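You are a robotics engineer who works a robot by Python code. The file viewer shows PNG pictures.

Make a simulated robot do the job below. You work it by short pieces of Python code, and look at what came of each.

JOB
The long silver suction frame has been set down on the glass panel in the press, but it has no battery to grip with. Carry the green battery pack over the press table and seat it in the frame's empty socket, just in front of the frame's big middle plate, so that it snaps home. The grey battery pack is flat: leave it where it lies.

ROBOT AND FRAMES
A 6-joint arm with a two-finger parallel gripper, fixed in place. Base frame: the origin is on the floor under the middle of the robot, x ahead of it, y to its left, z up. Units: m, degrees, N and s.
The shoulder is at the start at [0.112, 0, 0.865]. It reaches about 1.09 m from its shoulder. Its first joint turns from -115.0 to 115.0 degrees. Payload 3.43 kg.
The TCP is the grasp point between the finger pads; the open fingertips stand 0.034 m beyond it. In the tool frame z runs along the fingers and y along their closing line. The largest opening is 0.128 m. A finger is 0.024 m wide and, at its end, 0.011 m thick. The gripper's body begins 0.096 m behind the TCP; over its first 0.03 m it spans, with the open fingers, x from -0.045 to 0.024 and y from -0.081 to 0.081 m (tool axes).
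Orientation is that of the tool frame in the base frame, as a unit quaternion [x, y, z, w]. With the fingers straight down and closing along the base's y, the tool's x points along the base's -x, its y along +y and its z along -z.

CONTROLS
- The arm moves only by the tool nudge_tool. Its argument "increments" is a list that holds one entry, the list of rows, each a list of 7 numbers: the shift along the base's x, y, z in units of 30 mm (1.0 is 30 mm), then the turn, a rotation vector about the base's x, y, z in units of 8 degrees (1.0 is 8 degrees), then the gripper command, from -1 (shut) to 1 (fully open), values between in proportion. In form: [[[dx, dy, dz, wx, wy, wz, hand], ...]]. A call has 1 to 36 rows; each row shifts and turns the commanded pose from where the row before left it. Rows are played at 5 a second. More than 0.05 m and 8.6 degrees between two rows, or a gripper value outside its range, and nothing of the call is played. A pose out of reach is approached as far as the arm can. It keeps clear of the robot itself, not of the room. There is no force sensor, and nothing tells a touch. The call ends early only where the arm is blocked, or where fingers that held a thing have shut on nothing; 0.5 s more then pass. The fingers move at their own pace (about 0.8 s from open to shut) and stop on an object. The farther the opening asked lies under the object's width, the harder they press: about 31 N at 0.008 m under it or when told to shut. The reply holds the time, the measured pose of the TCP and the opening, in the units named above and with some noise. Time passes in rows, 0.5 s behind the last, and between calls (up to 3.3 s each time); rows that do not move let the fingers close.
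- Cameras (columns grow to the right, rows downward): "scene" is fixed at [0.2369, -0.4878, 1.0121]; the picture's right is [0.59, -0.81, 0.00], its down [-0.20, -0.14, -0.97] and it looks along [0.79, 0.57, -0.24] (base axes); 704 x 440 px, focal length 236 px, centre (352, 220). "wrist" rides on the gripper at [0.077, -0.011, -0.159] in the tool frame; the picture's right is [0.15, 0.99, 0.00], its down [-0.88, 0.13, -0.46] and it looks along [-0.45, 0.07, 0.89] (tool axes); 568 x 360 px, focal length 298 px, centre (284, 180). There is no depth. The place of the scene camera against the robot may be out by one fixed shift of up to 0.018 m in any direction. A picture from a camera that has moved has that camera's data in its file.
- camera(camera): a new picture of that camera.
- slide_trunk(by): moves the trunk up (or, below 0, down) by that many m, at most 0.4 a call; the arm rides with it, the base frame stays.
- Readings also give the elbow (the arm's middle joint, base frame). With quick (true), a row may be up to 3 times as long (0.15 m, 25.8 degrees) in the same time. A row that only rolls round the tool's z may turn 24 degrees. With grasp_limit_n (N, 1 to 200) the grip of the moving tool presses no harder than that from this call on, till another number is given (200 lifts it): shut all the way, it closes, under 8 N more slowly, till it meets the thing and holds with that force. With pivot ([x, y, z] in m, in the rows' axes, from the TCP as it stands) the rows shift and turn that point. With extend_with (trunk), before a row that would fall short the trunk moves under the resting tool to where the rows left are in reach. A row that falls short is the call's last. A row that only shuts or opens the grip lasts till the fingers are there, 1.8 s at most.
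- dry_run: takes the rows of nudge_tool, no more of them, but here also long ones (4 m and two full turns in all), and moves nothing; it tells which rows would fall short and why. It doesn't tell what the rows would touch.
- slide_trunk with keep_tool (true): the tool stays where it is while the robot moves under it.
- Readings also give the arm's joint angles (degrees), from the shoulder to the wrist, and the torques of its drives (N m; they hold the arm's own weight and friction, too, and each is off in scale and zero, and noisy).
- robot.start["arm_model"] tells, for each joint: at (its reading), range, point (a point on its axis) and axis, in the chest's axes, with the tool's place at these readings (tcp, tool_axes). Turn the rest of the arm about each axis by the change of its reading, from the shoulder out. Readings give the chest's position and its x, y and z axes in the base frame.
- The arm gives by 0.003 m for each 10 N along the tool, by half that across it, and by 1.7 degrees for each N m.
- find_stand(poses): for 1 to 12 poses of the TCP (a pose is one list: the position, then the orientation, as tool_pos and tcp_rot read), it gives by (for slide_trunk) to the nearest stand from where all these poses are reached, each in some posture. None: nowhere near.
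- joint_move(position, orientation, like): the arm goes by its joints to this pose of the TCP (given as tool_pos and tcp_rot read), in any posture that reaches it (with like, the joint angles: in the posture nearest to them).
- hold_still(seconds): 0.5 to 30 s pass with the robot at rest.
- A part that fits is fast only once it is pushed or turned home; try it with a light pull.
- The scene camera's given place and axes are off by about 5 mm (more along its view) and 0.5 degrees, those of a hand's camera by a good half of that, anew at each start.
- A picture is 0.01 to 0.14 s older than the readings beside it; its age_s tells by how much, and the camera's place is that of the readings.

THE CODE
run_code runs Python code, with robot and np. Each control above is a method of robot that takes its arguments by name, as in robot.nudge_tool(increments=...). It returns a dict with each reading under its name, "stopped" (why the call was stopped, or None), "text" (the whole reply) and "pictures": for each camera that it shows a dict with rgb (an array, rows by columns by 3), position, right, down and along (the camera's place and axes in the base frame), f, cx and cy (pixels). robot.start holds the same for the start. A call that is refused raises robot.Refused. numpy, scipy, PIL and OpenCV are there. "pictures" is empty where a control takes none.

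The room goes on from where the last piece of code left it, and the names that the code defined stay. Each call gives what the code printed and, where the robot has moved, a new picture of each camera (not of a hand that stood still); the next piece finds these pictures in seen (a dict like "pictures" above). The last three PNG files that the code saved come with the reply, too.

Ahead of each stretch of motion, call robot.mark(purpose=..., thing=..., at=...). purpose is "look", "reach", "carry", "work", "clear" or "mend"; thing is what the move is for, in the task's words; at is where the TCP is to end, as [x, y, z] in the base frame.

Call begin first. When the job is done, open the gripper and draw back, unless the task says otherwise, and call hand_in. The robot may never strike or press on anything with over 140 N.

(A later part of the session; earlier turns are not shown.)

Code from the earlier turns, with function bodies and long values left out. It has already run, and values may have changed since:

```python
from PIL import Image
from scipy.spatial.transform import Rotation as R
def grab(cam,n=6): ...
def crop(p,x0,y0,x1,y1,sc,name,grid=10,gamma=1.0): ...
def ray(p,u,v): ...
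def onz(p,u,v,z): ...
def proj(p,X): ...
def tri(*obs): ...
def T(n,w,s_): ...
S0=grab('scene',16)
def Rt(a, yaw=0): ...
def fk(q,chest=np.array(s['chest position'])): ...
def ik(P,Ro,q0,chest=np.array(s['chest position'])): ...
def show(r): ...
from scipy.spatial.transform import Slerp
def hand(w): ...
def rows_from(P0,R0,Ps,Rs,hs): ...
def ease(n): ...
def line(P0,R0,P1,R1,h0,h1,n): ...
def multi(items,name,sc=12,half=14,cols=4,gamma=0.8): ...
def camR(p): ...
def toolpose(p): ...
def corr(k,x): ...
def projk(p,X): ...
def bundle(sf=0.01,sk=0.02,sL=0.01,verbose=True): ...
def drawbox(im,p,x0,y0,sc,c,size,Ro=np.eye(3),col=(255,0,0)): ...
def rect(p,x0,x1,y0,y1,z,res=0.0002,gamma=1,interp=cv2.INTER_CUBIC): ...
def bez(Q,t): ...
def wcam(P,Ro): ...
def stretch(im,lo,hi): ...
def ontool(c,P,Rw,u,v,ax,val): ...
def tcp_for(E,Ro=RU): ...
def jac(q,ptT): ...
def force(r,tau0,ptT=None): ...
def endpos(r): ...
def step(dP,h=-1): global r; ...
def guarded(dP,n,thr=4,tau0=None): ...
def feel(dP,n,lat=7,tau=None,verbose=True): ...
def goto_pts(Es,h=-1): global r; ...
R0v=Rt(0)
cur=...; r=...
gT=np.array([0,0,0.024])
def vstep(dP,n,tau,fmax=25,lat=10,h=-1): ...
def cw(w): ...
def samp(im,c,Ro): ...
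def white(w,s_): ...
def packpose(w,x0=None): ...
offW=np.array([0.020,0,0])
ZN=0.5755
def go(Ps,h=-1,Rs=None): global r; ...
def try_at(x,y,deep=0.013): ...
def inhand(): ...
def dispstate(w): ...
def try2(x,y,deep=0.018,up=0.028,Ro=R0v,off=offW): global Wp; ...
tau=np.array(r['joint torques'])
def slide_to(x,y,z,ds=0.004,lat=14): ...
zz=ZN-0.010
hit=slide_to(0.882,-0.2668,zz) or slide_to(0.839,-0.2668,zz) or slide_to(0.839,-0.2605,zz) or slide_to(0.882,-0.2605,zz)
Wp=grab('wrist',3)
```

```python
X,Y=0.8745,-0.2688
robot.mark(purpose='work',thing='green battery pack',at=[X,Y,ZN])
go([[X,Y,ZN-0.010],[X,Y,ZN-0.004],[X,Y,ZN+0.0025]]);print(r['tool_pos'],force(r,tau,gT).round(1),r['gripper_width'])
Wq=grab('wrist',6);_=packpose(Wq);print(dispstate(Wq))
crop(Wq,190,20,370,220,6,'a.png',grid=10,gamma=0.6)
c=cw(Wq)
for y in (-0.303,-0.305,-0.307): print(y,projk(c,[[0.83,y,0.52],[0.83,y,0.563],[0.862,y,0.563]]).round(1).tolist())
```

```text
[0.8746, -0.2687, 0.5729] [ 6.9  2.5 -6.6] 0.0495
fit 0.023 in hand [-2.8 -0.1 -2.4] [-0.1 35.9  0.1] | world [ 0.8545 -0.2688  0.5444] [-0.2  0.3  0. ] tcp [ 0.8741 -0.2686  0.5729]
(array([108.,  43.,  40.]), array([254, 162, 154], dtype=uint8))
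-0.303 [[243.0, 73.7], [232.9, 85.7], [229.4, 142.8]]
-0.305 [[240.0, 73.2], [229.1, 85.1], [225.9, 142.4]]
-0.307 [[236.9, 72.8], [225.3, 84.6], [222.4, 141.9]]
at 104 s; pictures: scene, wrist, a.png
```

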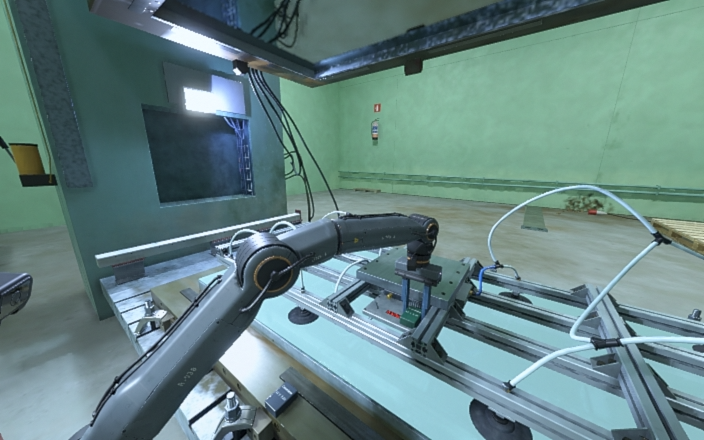

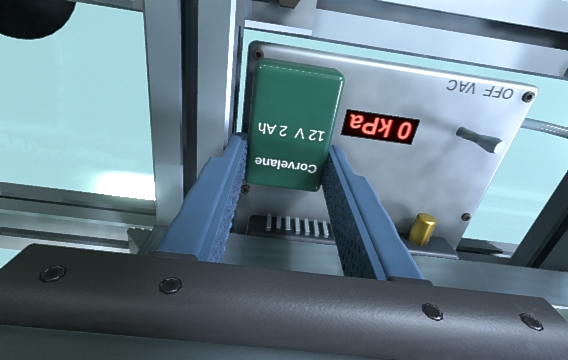

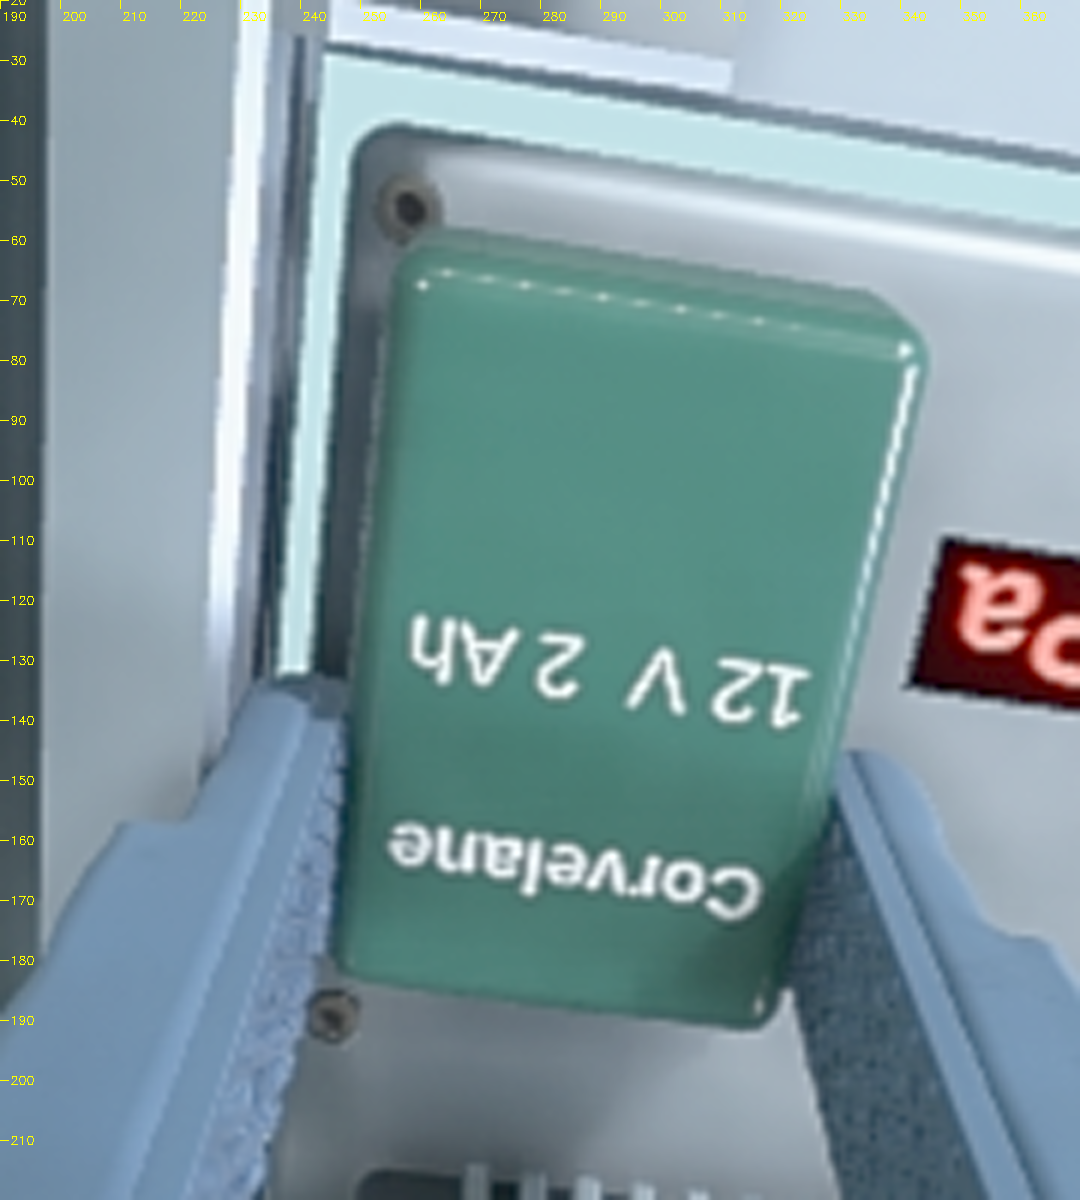

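```python
robot.mark(purpose='clear',thing='green battery pack',at=[0.80,-0.25,0.72])
hO=hand(0.055)
go([[X,Y+0.0003,ZN-0.001],[X,Y+0.001,ZN-0.001],[X,Y+0.002,ZN-0.001],[X,Y+0.0024,ZN-0.001],[X,Y+0.0024,ZN-0.001]],h=hO)
print(r['tool_pos'],force(r,tau,gT).round(1),r['gripper_width'],r['stopped'])
if r['gripper_width']>0.053:
    vstep([0,0,0.0025],3,tau,fmax=6,lat=12,h=hO)
Wq=grab('wrist',6);print(toolpose(Wq)[0],dispstate(Wq))
crop(Wq,190,20,370,220,6,'a.png',grid=10,gamma=0.6)
```

```text
[0.8746, -0.2648, 0.5737] [5.2 4.9 2.3] 0.0548 None
cmd [ 0.8745 -0.2664  0.577 ] meas [0.8746, -0.2648, 0.5737] F [ 5.4  4.1 -2. ] [ 5.8 -1.1 -0.  -0.2 -1.3  1.   0. ] 0.0549 None
cmd [ 0.8745 -0.2664  0.5795] meas [0.8747, -0.2649, 0.574] F [ 3.9  5.2 -8.3] [ 5.6 -4.7  0.1 -3.7 -1.5  0.5  0. ] 0.0548 None
[ 0.87548891 -0.26601446  0.57316925] (array([107.,  42.,  38.]), array([253, 161, 153], dtype=uint8))
at 106 s; pictures: scene, wrist, a.png
```

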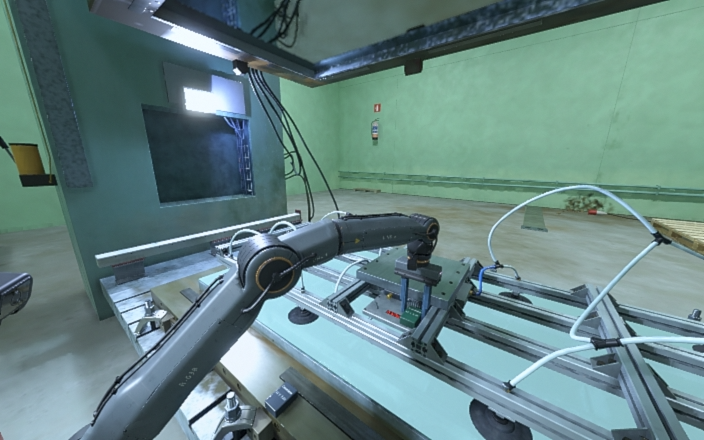

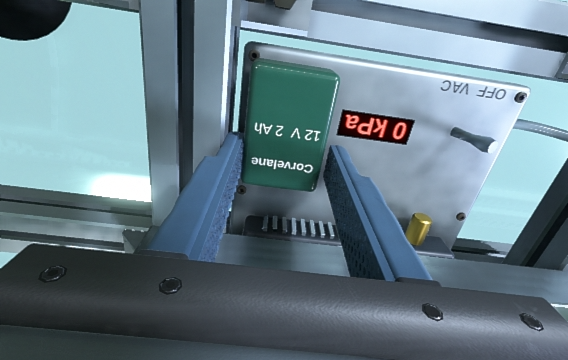

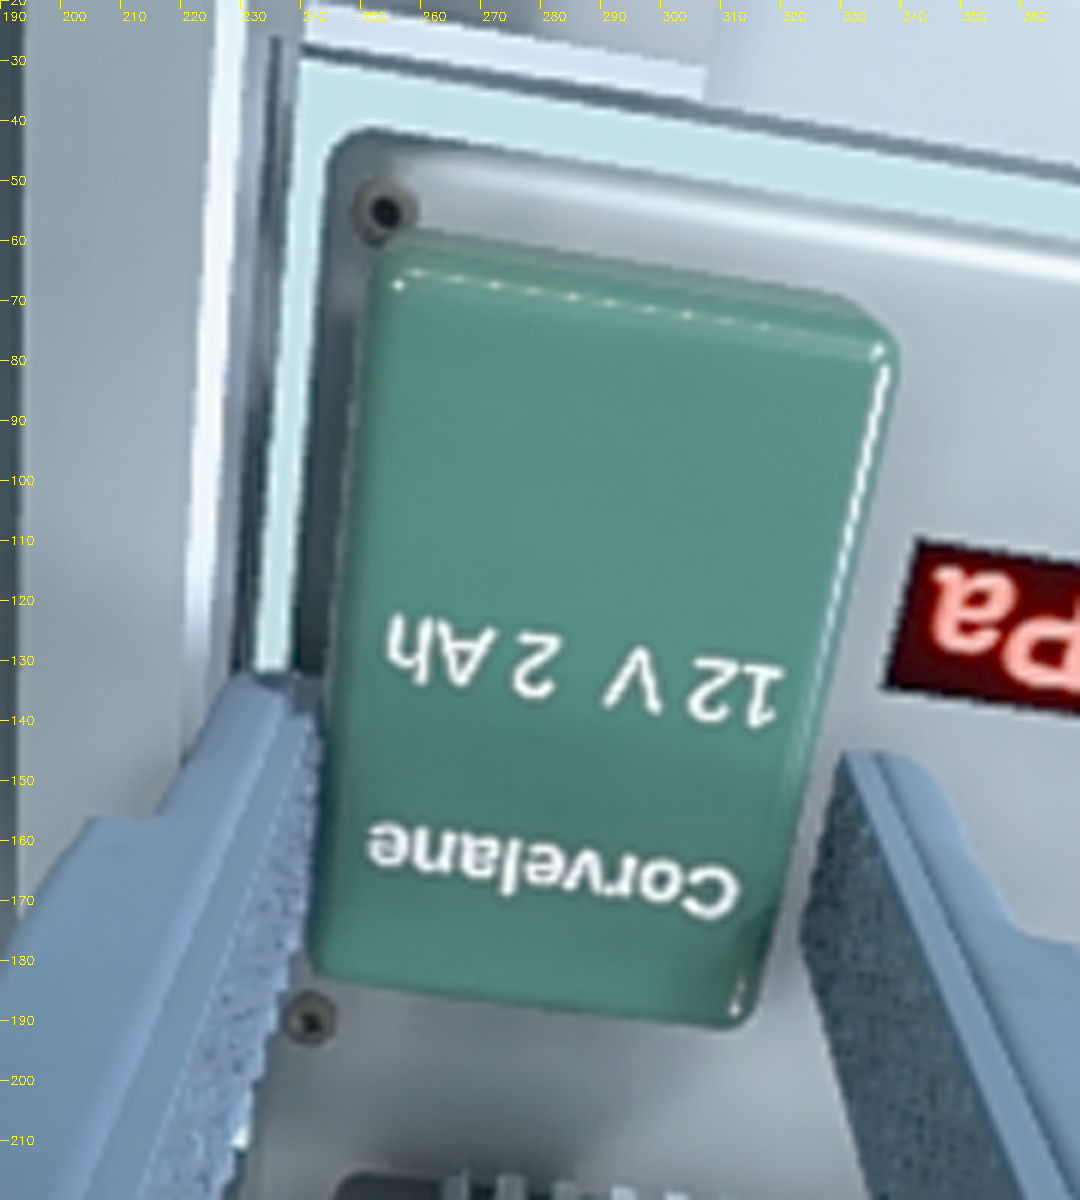

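```python
robot.mark(purpose='clear',thing='green battery pack',at=[0.907,-0.265,ZN-0.001])
go([[0.8755,-0.2659,ZN-0.001]],h=hO);print(r['tool_pos'],force(r,tau,gT).round(1))
vstep([0.002,0,0],5,tau,fmax=12,lat=22,h=hO)
Wq=grab('wrist',6);print(toolpose(Wq)[0],dispstate(Wq))
crop(Wq,190,20,370,220,6,'a.png',grid=10,gamma=0.6)
```

```text
[0.8748, -0.2648, 0.5739] [-3.3  3.6  3.7]
cmd [ 0.8775 -0.2659  0.5745] meas [0.875, -0.2648, 0.5738] F [-9.4  5.6  2.8] [ 1.   1.4 -0.1 -1.1 -0.5 -3.  -0.1] 0.0547 None
cmd [ 0.8795 -0.2659  0.5745] meas [0.8763, -0.2651, 0.5745] F [-19.4   6.2   2.4] [-2.2  1.6 -0.1 -3.6  0.2 -5.6 -0.3] 0.0545 None
cmd [ 0.8815 -0.2659  0.5745] meas [0.8795, -0.2648, 0.5731] F [-5.2  4.5  2.6] [ 2.1  1.6 -0.1 -0.3 -0.5 -1.8 -0. ] 0.0548 None
cmd [ 0.8835 -0.2659  0.5745] meas [0.883, -0.2655, 0.5725] F [-4.   3.1  2.1] [ 1.4  1.  -0.   0.  -0.3 -1.4 -0.1] 0.055 None
cmd [ 0.8855 -0.2659  0.5745] meas [0.8842, -0.2649, 0.5725] F [-2.7  2.   1.8] [ 0.8  1.1 -0.   0.1 -0.2 -0.9 -0.1] 0.0555 None
[ 0.88436494 -0.26554313  0.57366935] (array([113.,  46.,  42.]), array([255, 167, 158], dtype=uint8))
at 109 s; pictures: scene, wrist, a.png
```

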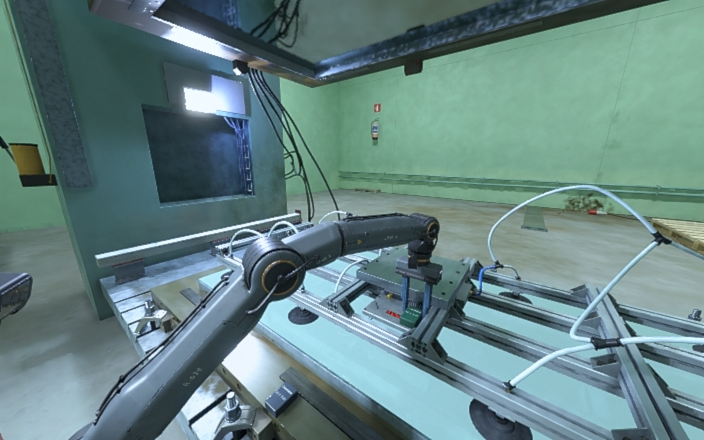

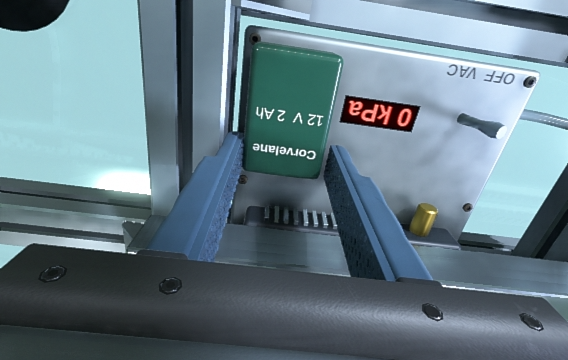

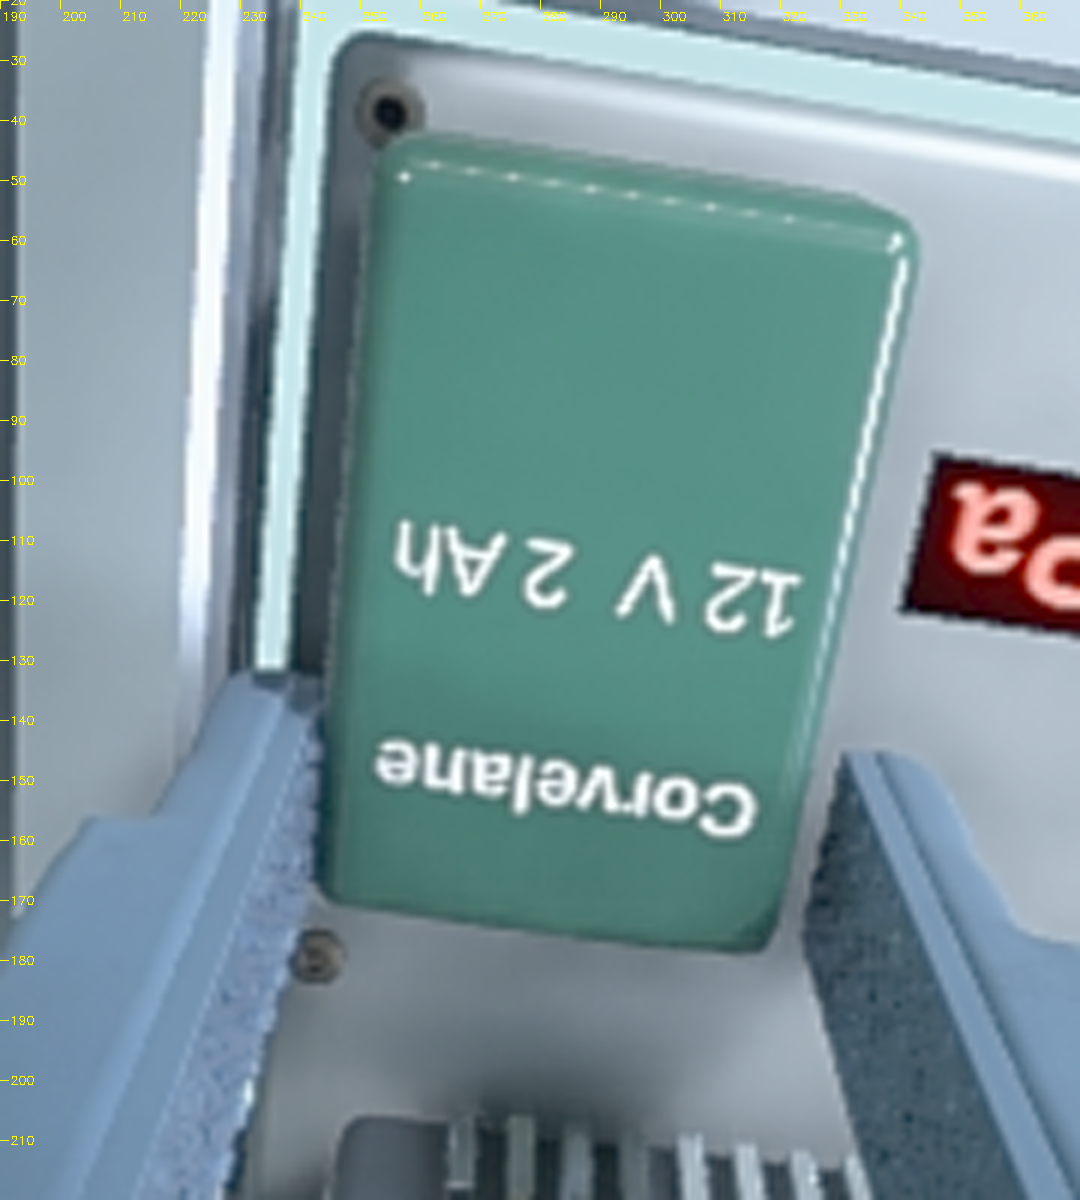

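```python
robot.mark(purpose='clear',thing='green battery pack',at=[0.715,-0.262,0.70])
stuck=vstep([0.003,0.0001,0.003],4,tau,fmax=9,lat=18,h=hO)
if not stuck:
    p=cur[0].copy();PE=np.array([0.715,-0.262,0.70])
    Ps=[p+[0.002,0.0001,0.005],p+[0.003,0.0004,0.013],p+[0.003,0.001,0.026]];hs=[hO]*3
    q0=Ps[-1]
    for t in np.sin(np.arange(1,13)/12*np.pi/2):
        Ps.append(bez([q0,q0+[0,0,0.05],[0.85,-0.263,0.70],PE],t));hs.append(hO+(1-hO)*min(1,t*1.3))
    r=robot.nudge_tool(increments=[rows_from(cur[0],cur[1],Ps,[cur[1]]*len(Ps),hs)]);cur[0]=Ps[-1];show(r)
WE=grab('wrist',6);SE=grab('scene',8)
crop(WE,200,130,400,270,6,'a.png',grid=10)
Image.fromarray(np.hstack([crop(S0,250,260,460,440,4,None,grid=20),crop(SE,250,260,460,440,4,None,grid=20)])).save('b.png')
```

```text
cmd [ 0.8885 -0.2658  0.5775] meas [0.8872, -0.2663, 0.5755] F [-3.   2.6  1. ] [ 1.  -0.3  0.1  0.2 -0.3 -1.1 -0. ] 0.0555 None
cmd [ 0.8915 -0.2657  0.5805] meas [0.8913, -0.2658, 0.5777] F [-2.8  2.1  1.3] [ 0.6 -0.4  0.   0.6 -0.3 -1.  -0. ] 0.0555 None
cmd [ 0.8945 -0.2656  0.5835] meas [0.8928, -0.266, 0.5817] F [-1.9  2.5 -0.1] [ 1.8 -0.6 -0.  -0.3 -0.3 -0.8 -0.1] 0.0555 None
cmd [ 0.8975 -0.2655  0.5865] meas [0.8979, -0.2653, 0.5845] F [-1.9  1.5  0.9] [ 0.4 -0.5  0.   0.6 -0.2 -0.7 -0. ] 0.0556 None
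stopped None
time 115.3
tool_pos [0.7129, -0.263, 0.6985]
tcp_rot [0.0, 1.0, 0.0, 0.001]
gripper_width 0.1278
joint angles [27.7, 14.7, 0.0, 74.3, 0.0, 90.9, -27.7]
joint torques [0.69, -19.28, -0.62, -15.76, -0.06, 0.14, 0.01]
chest position [0.2121, 0.0, 0.5048]
at 115 s; pictures: scene, wrist, a.png, b.png
```

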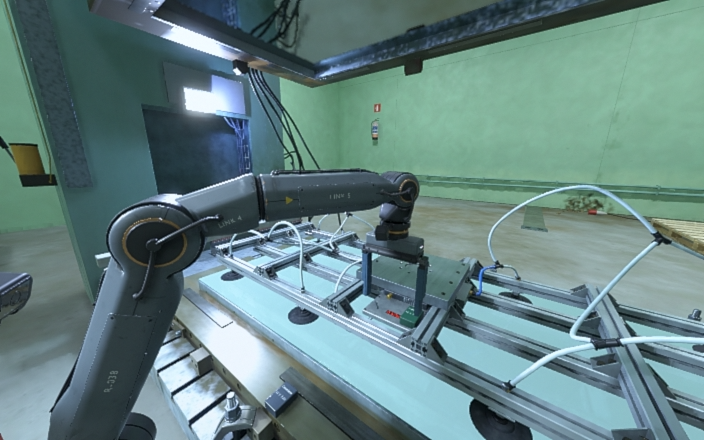

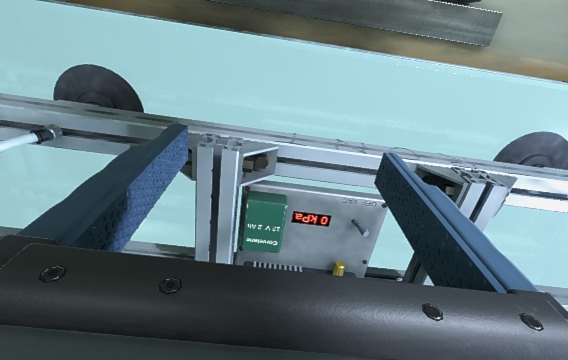

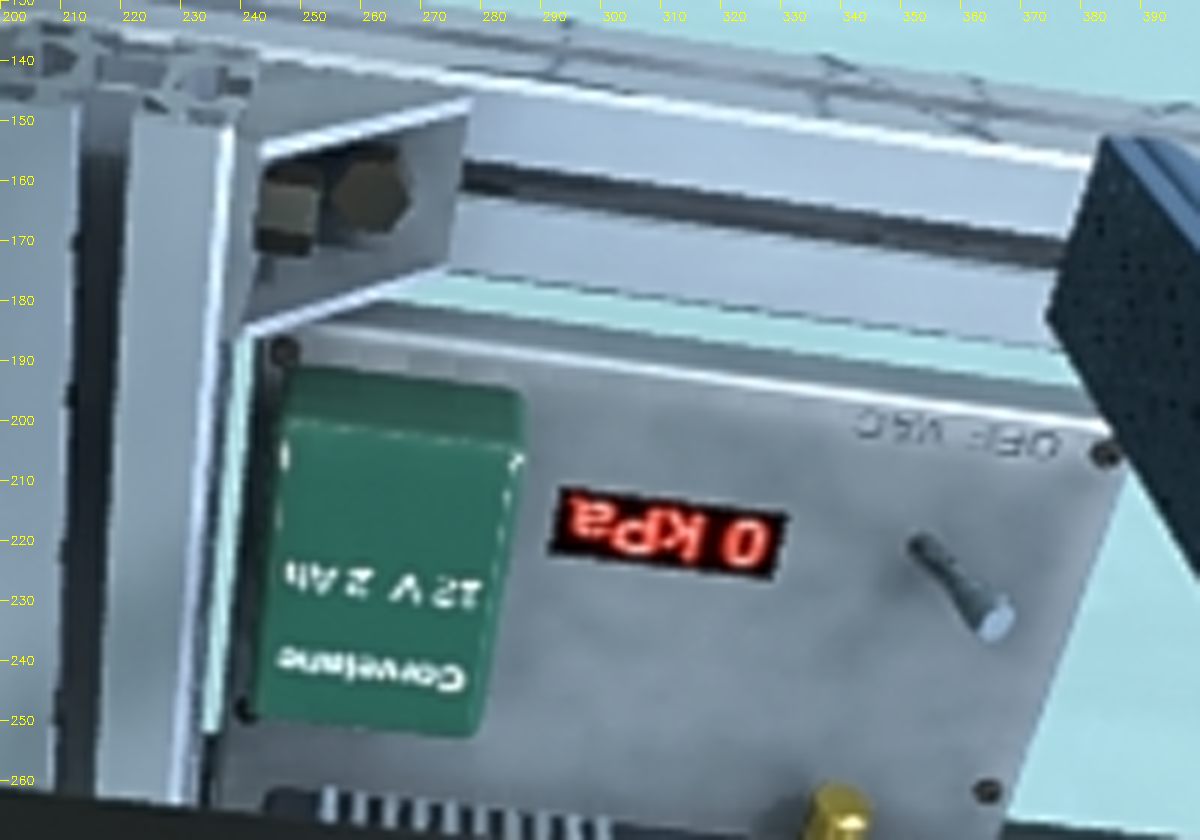

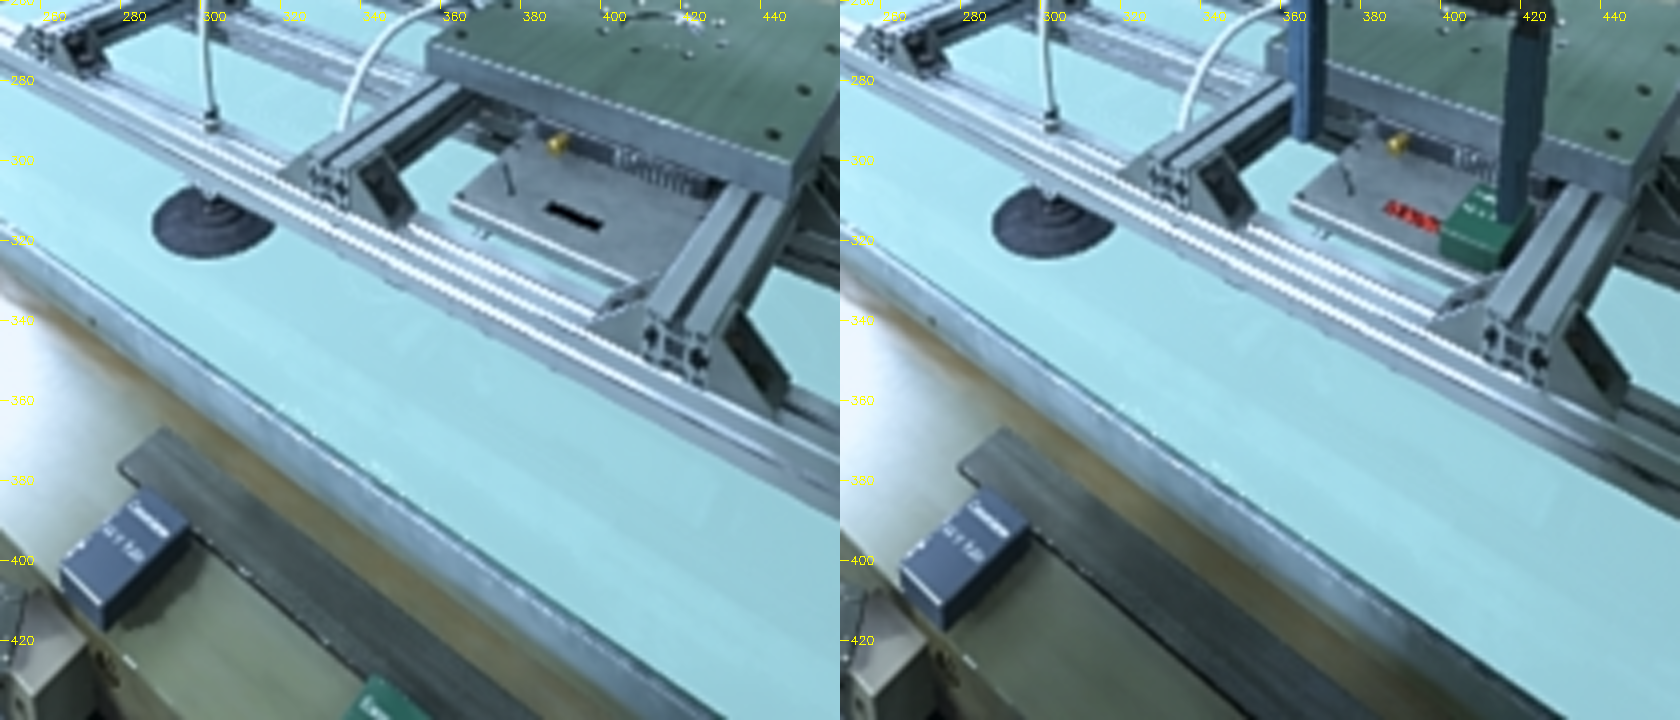

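Request:
hand_in()

```text
Handed in.
```

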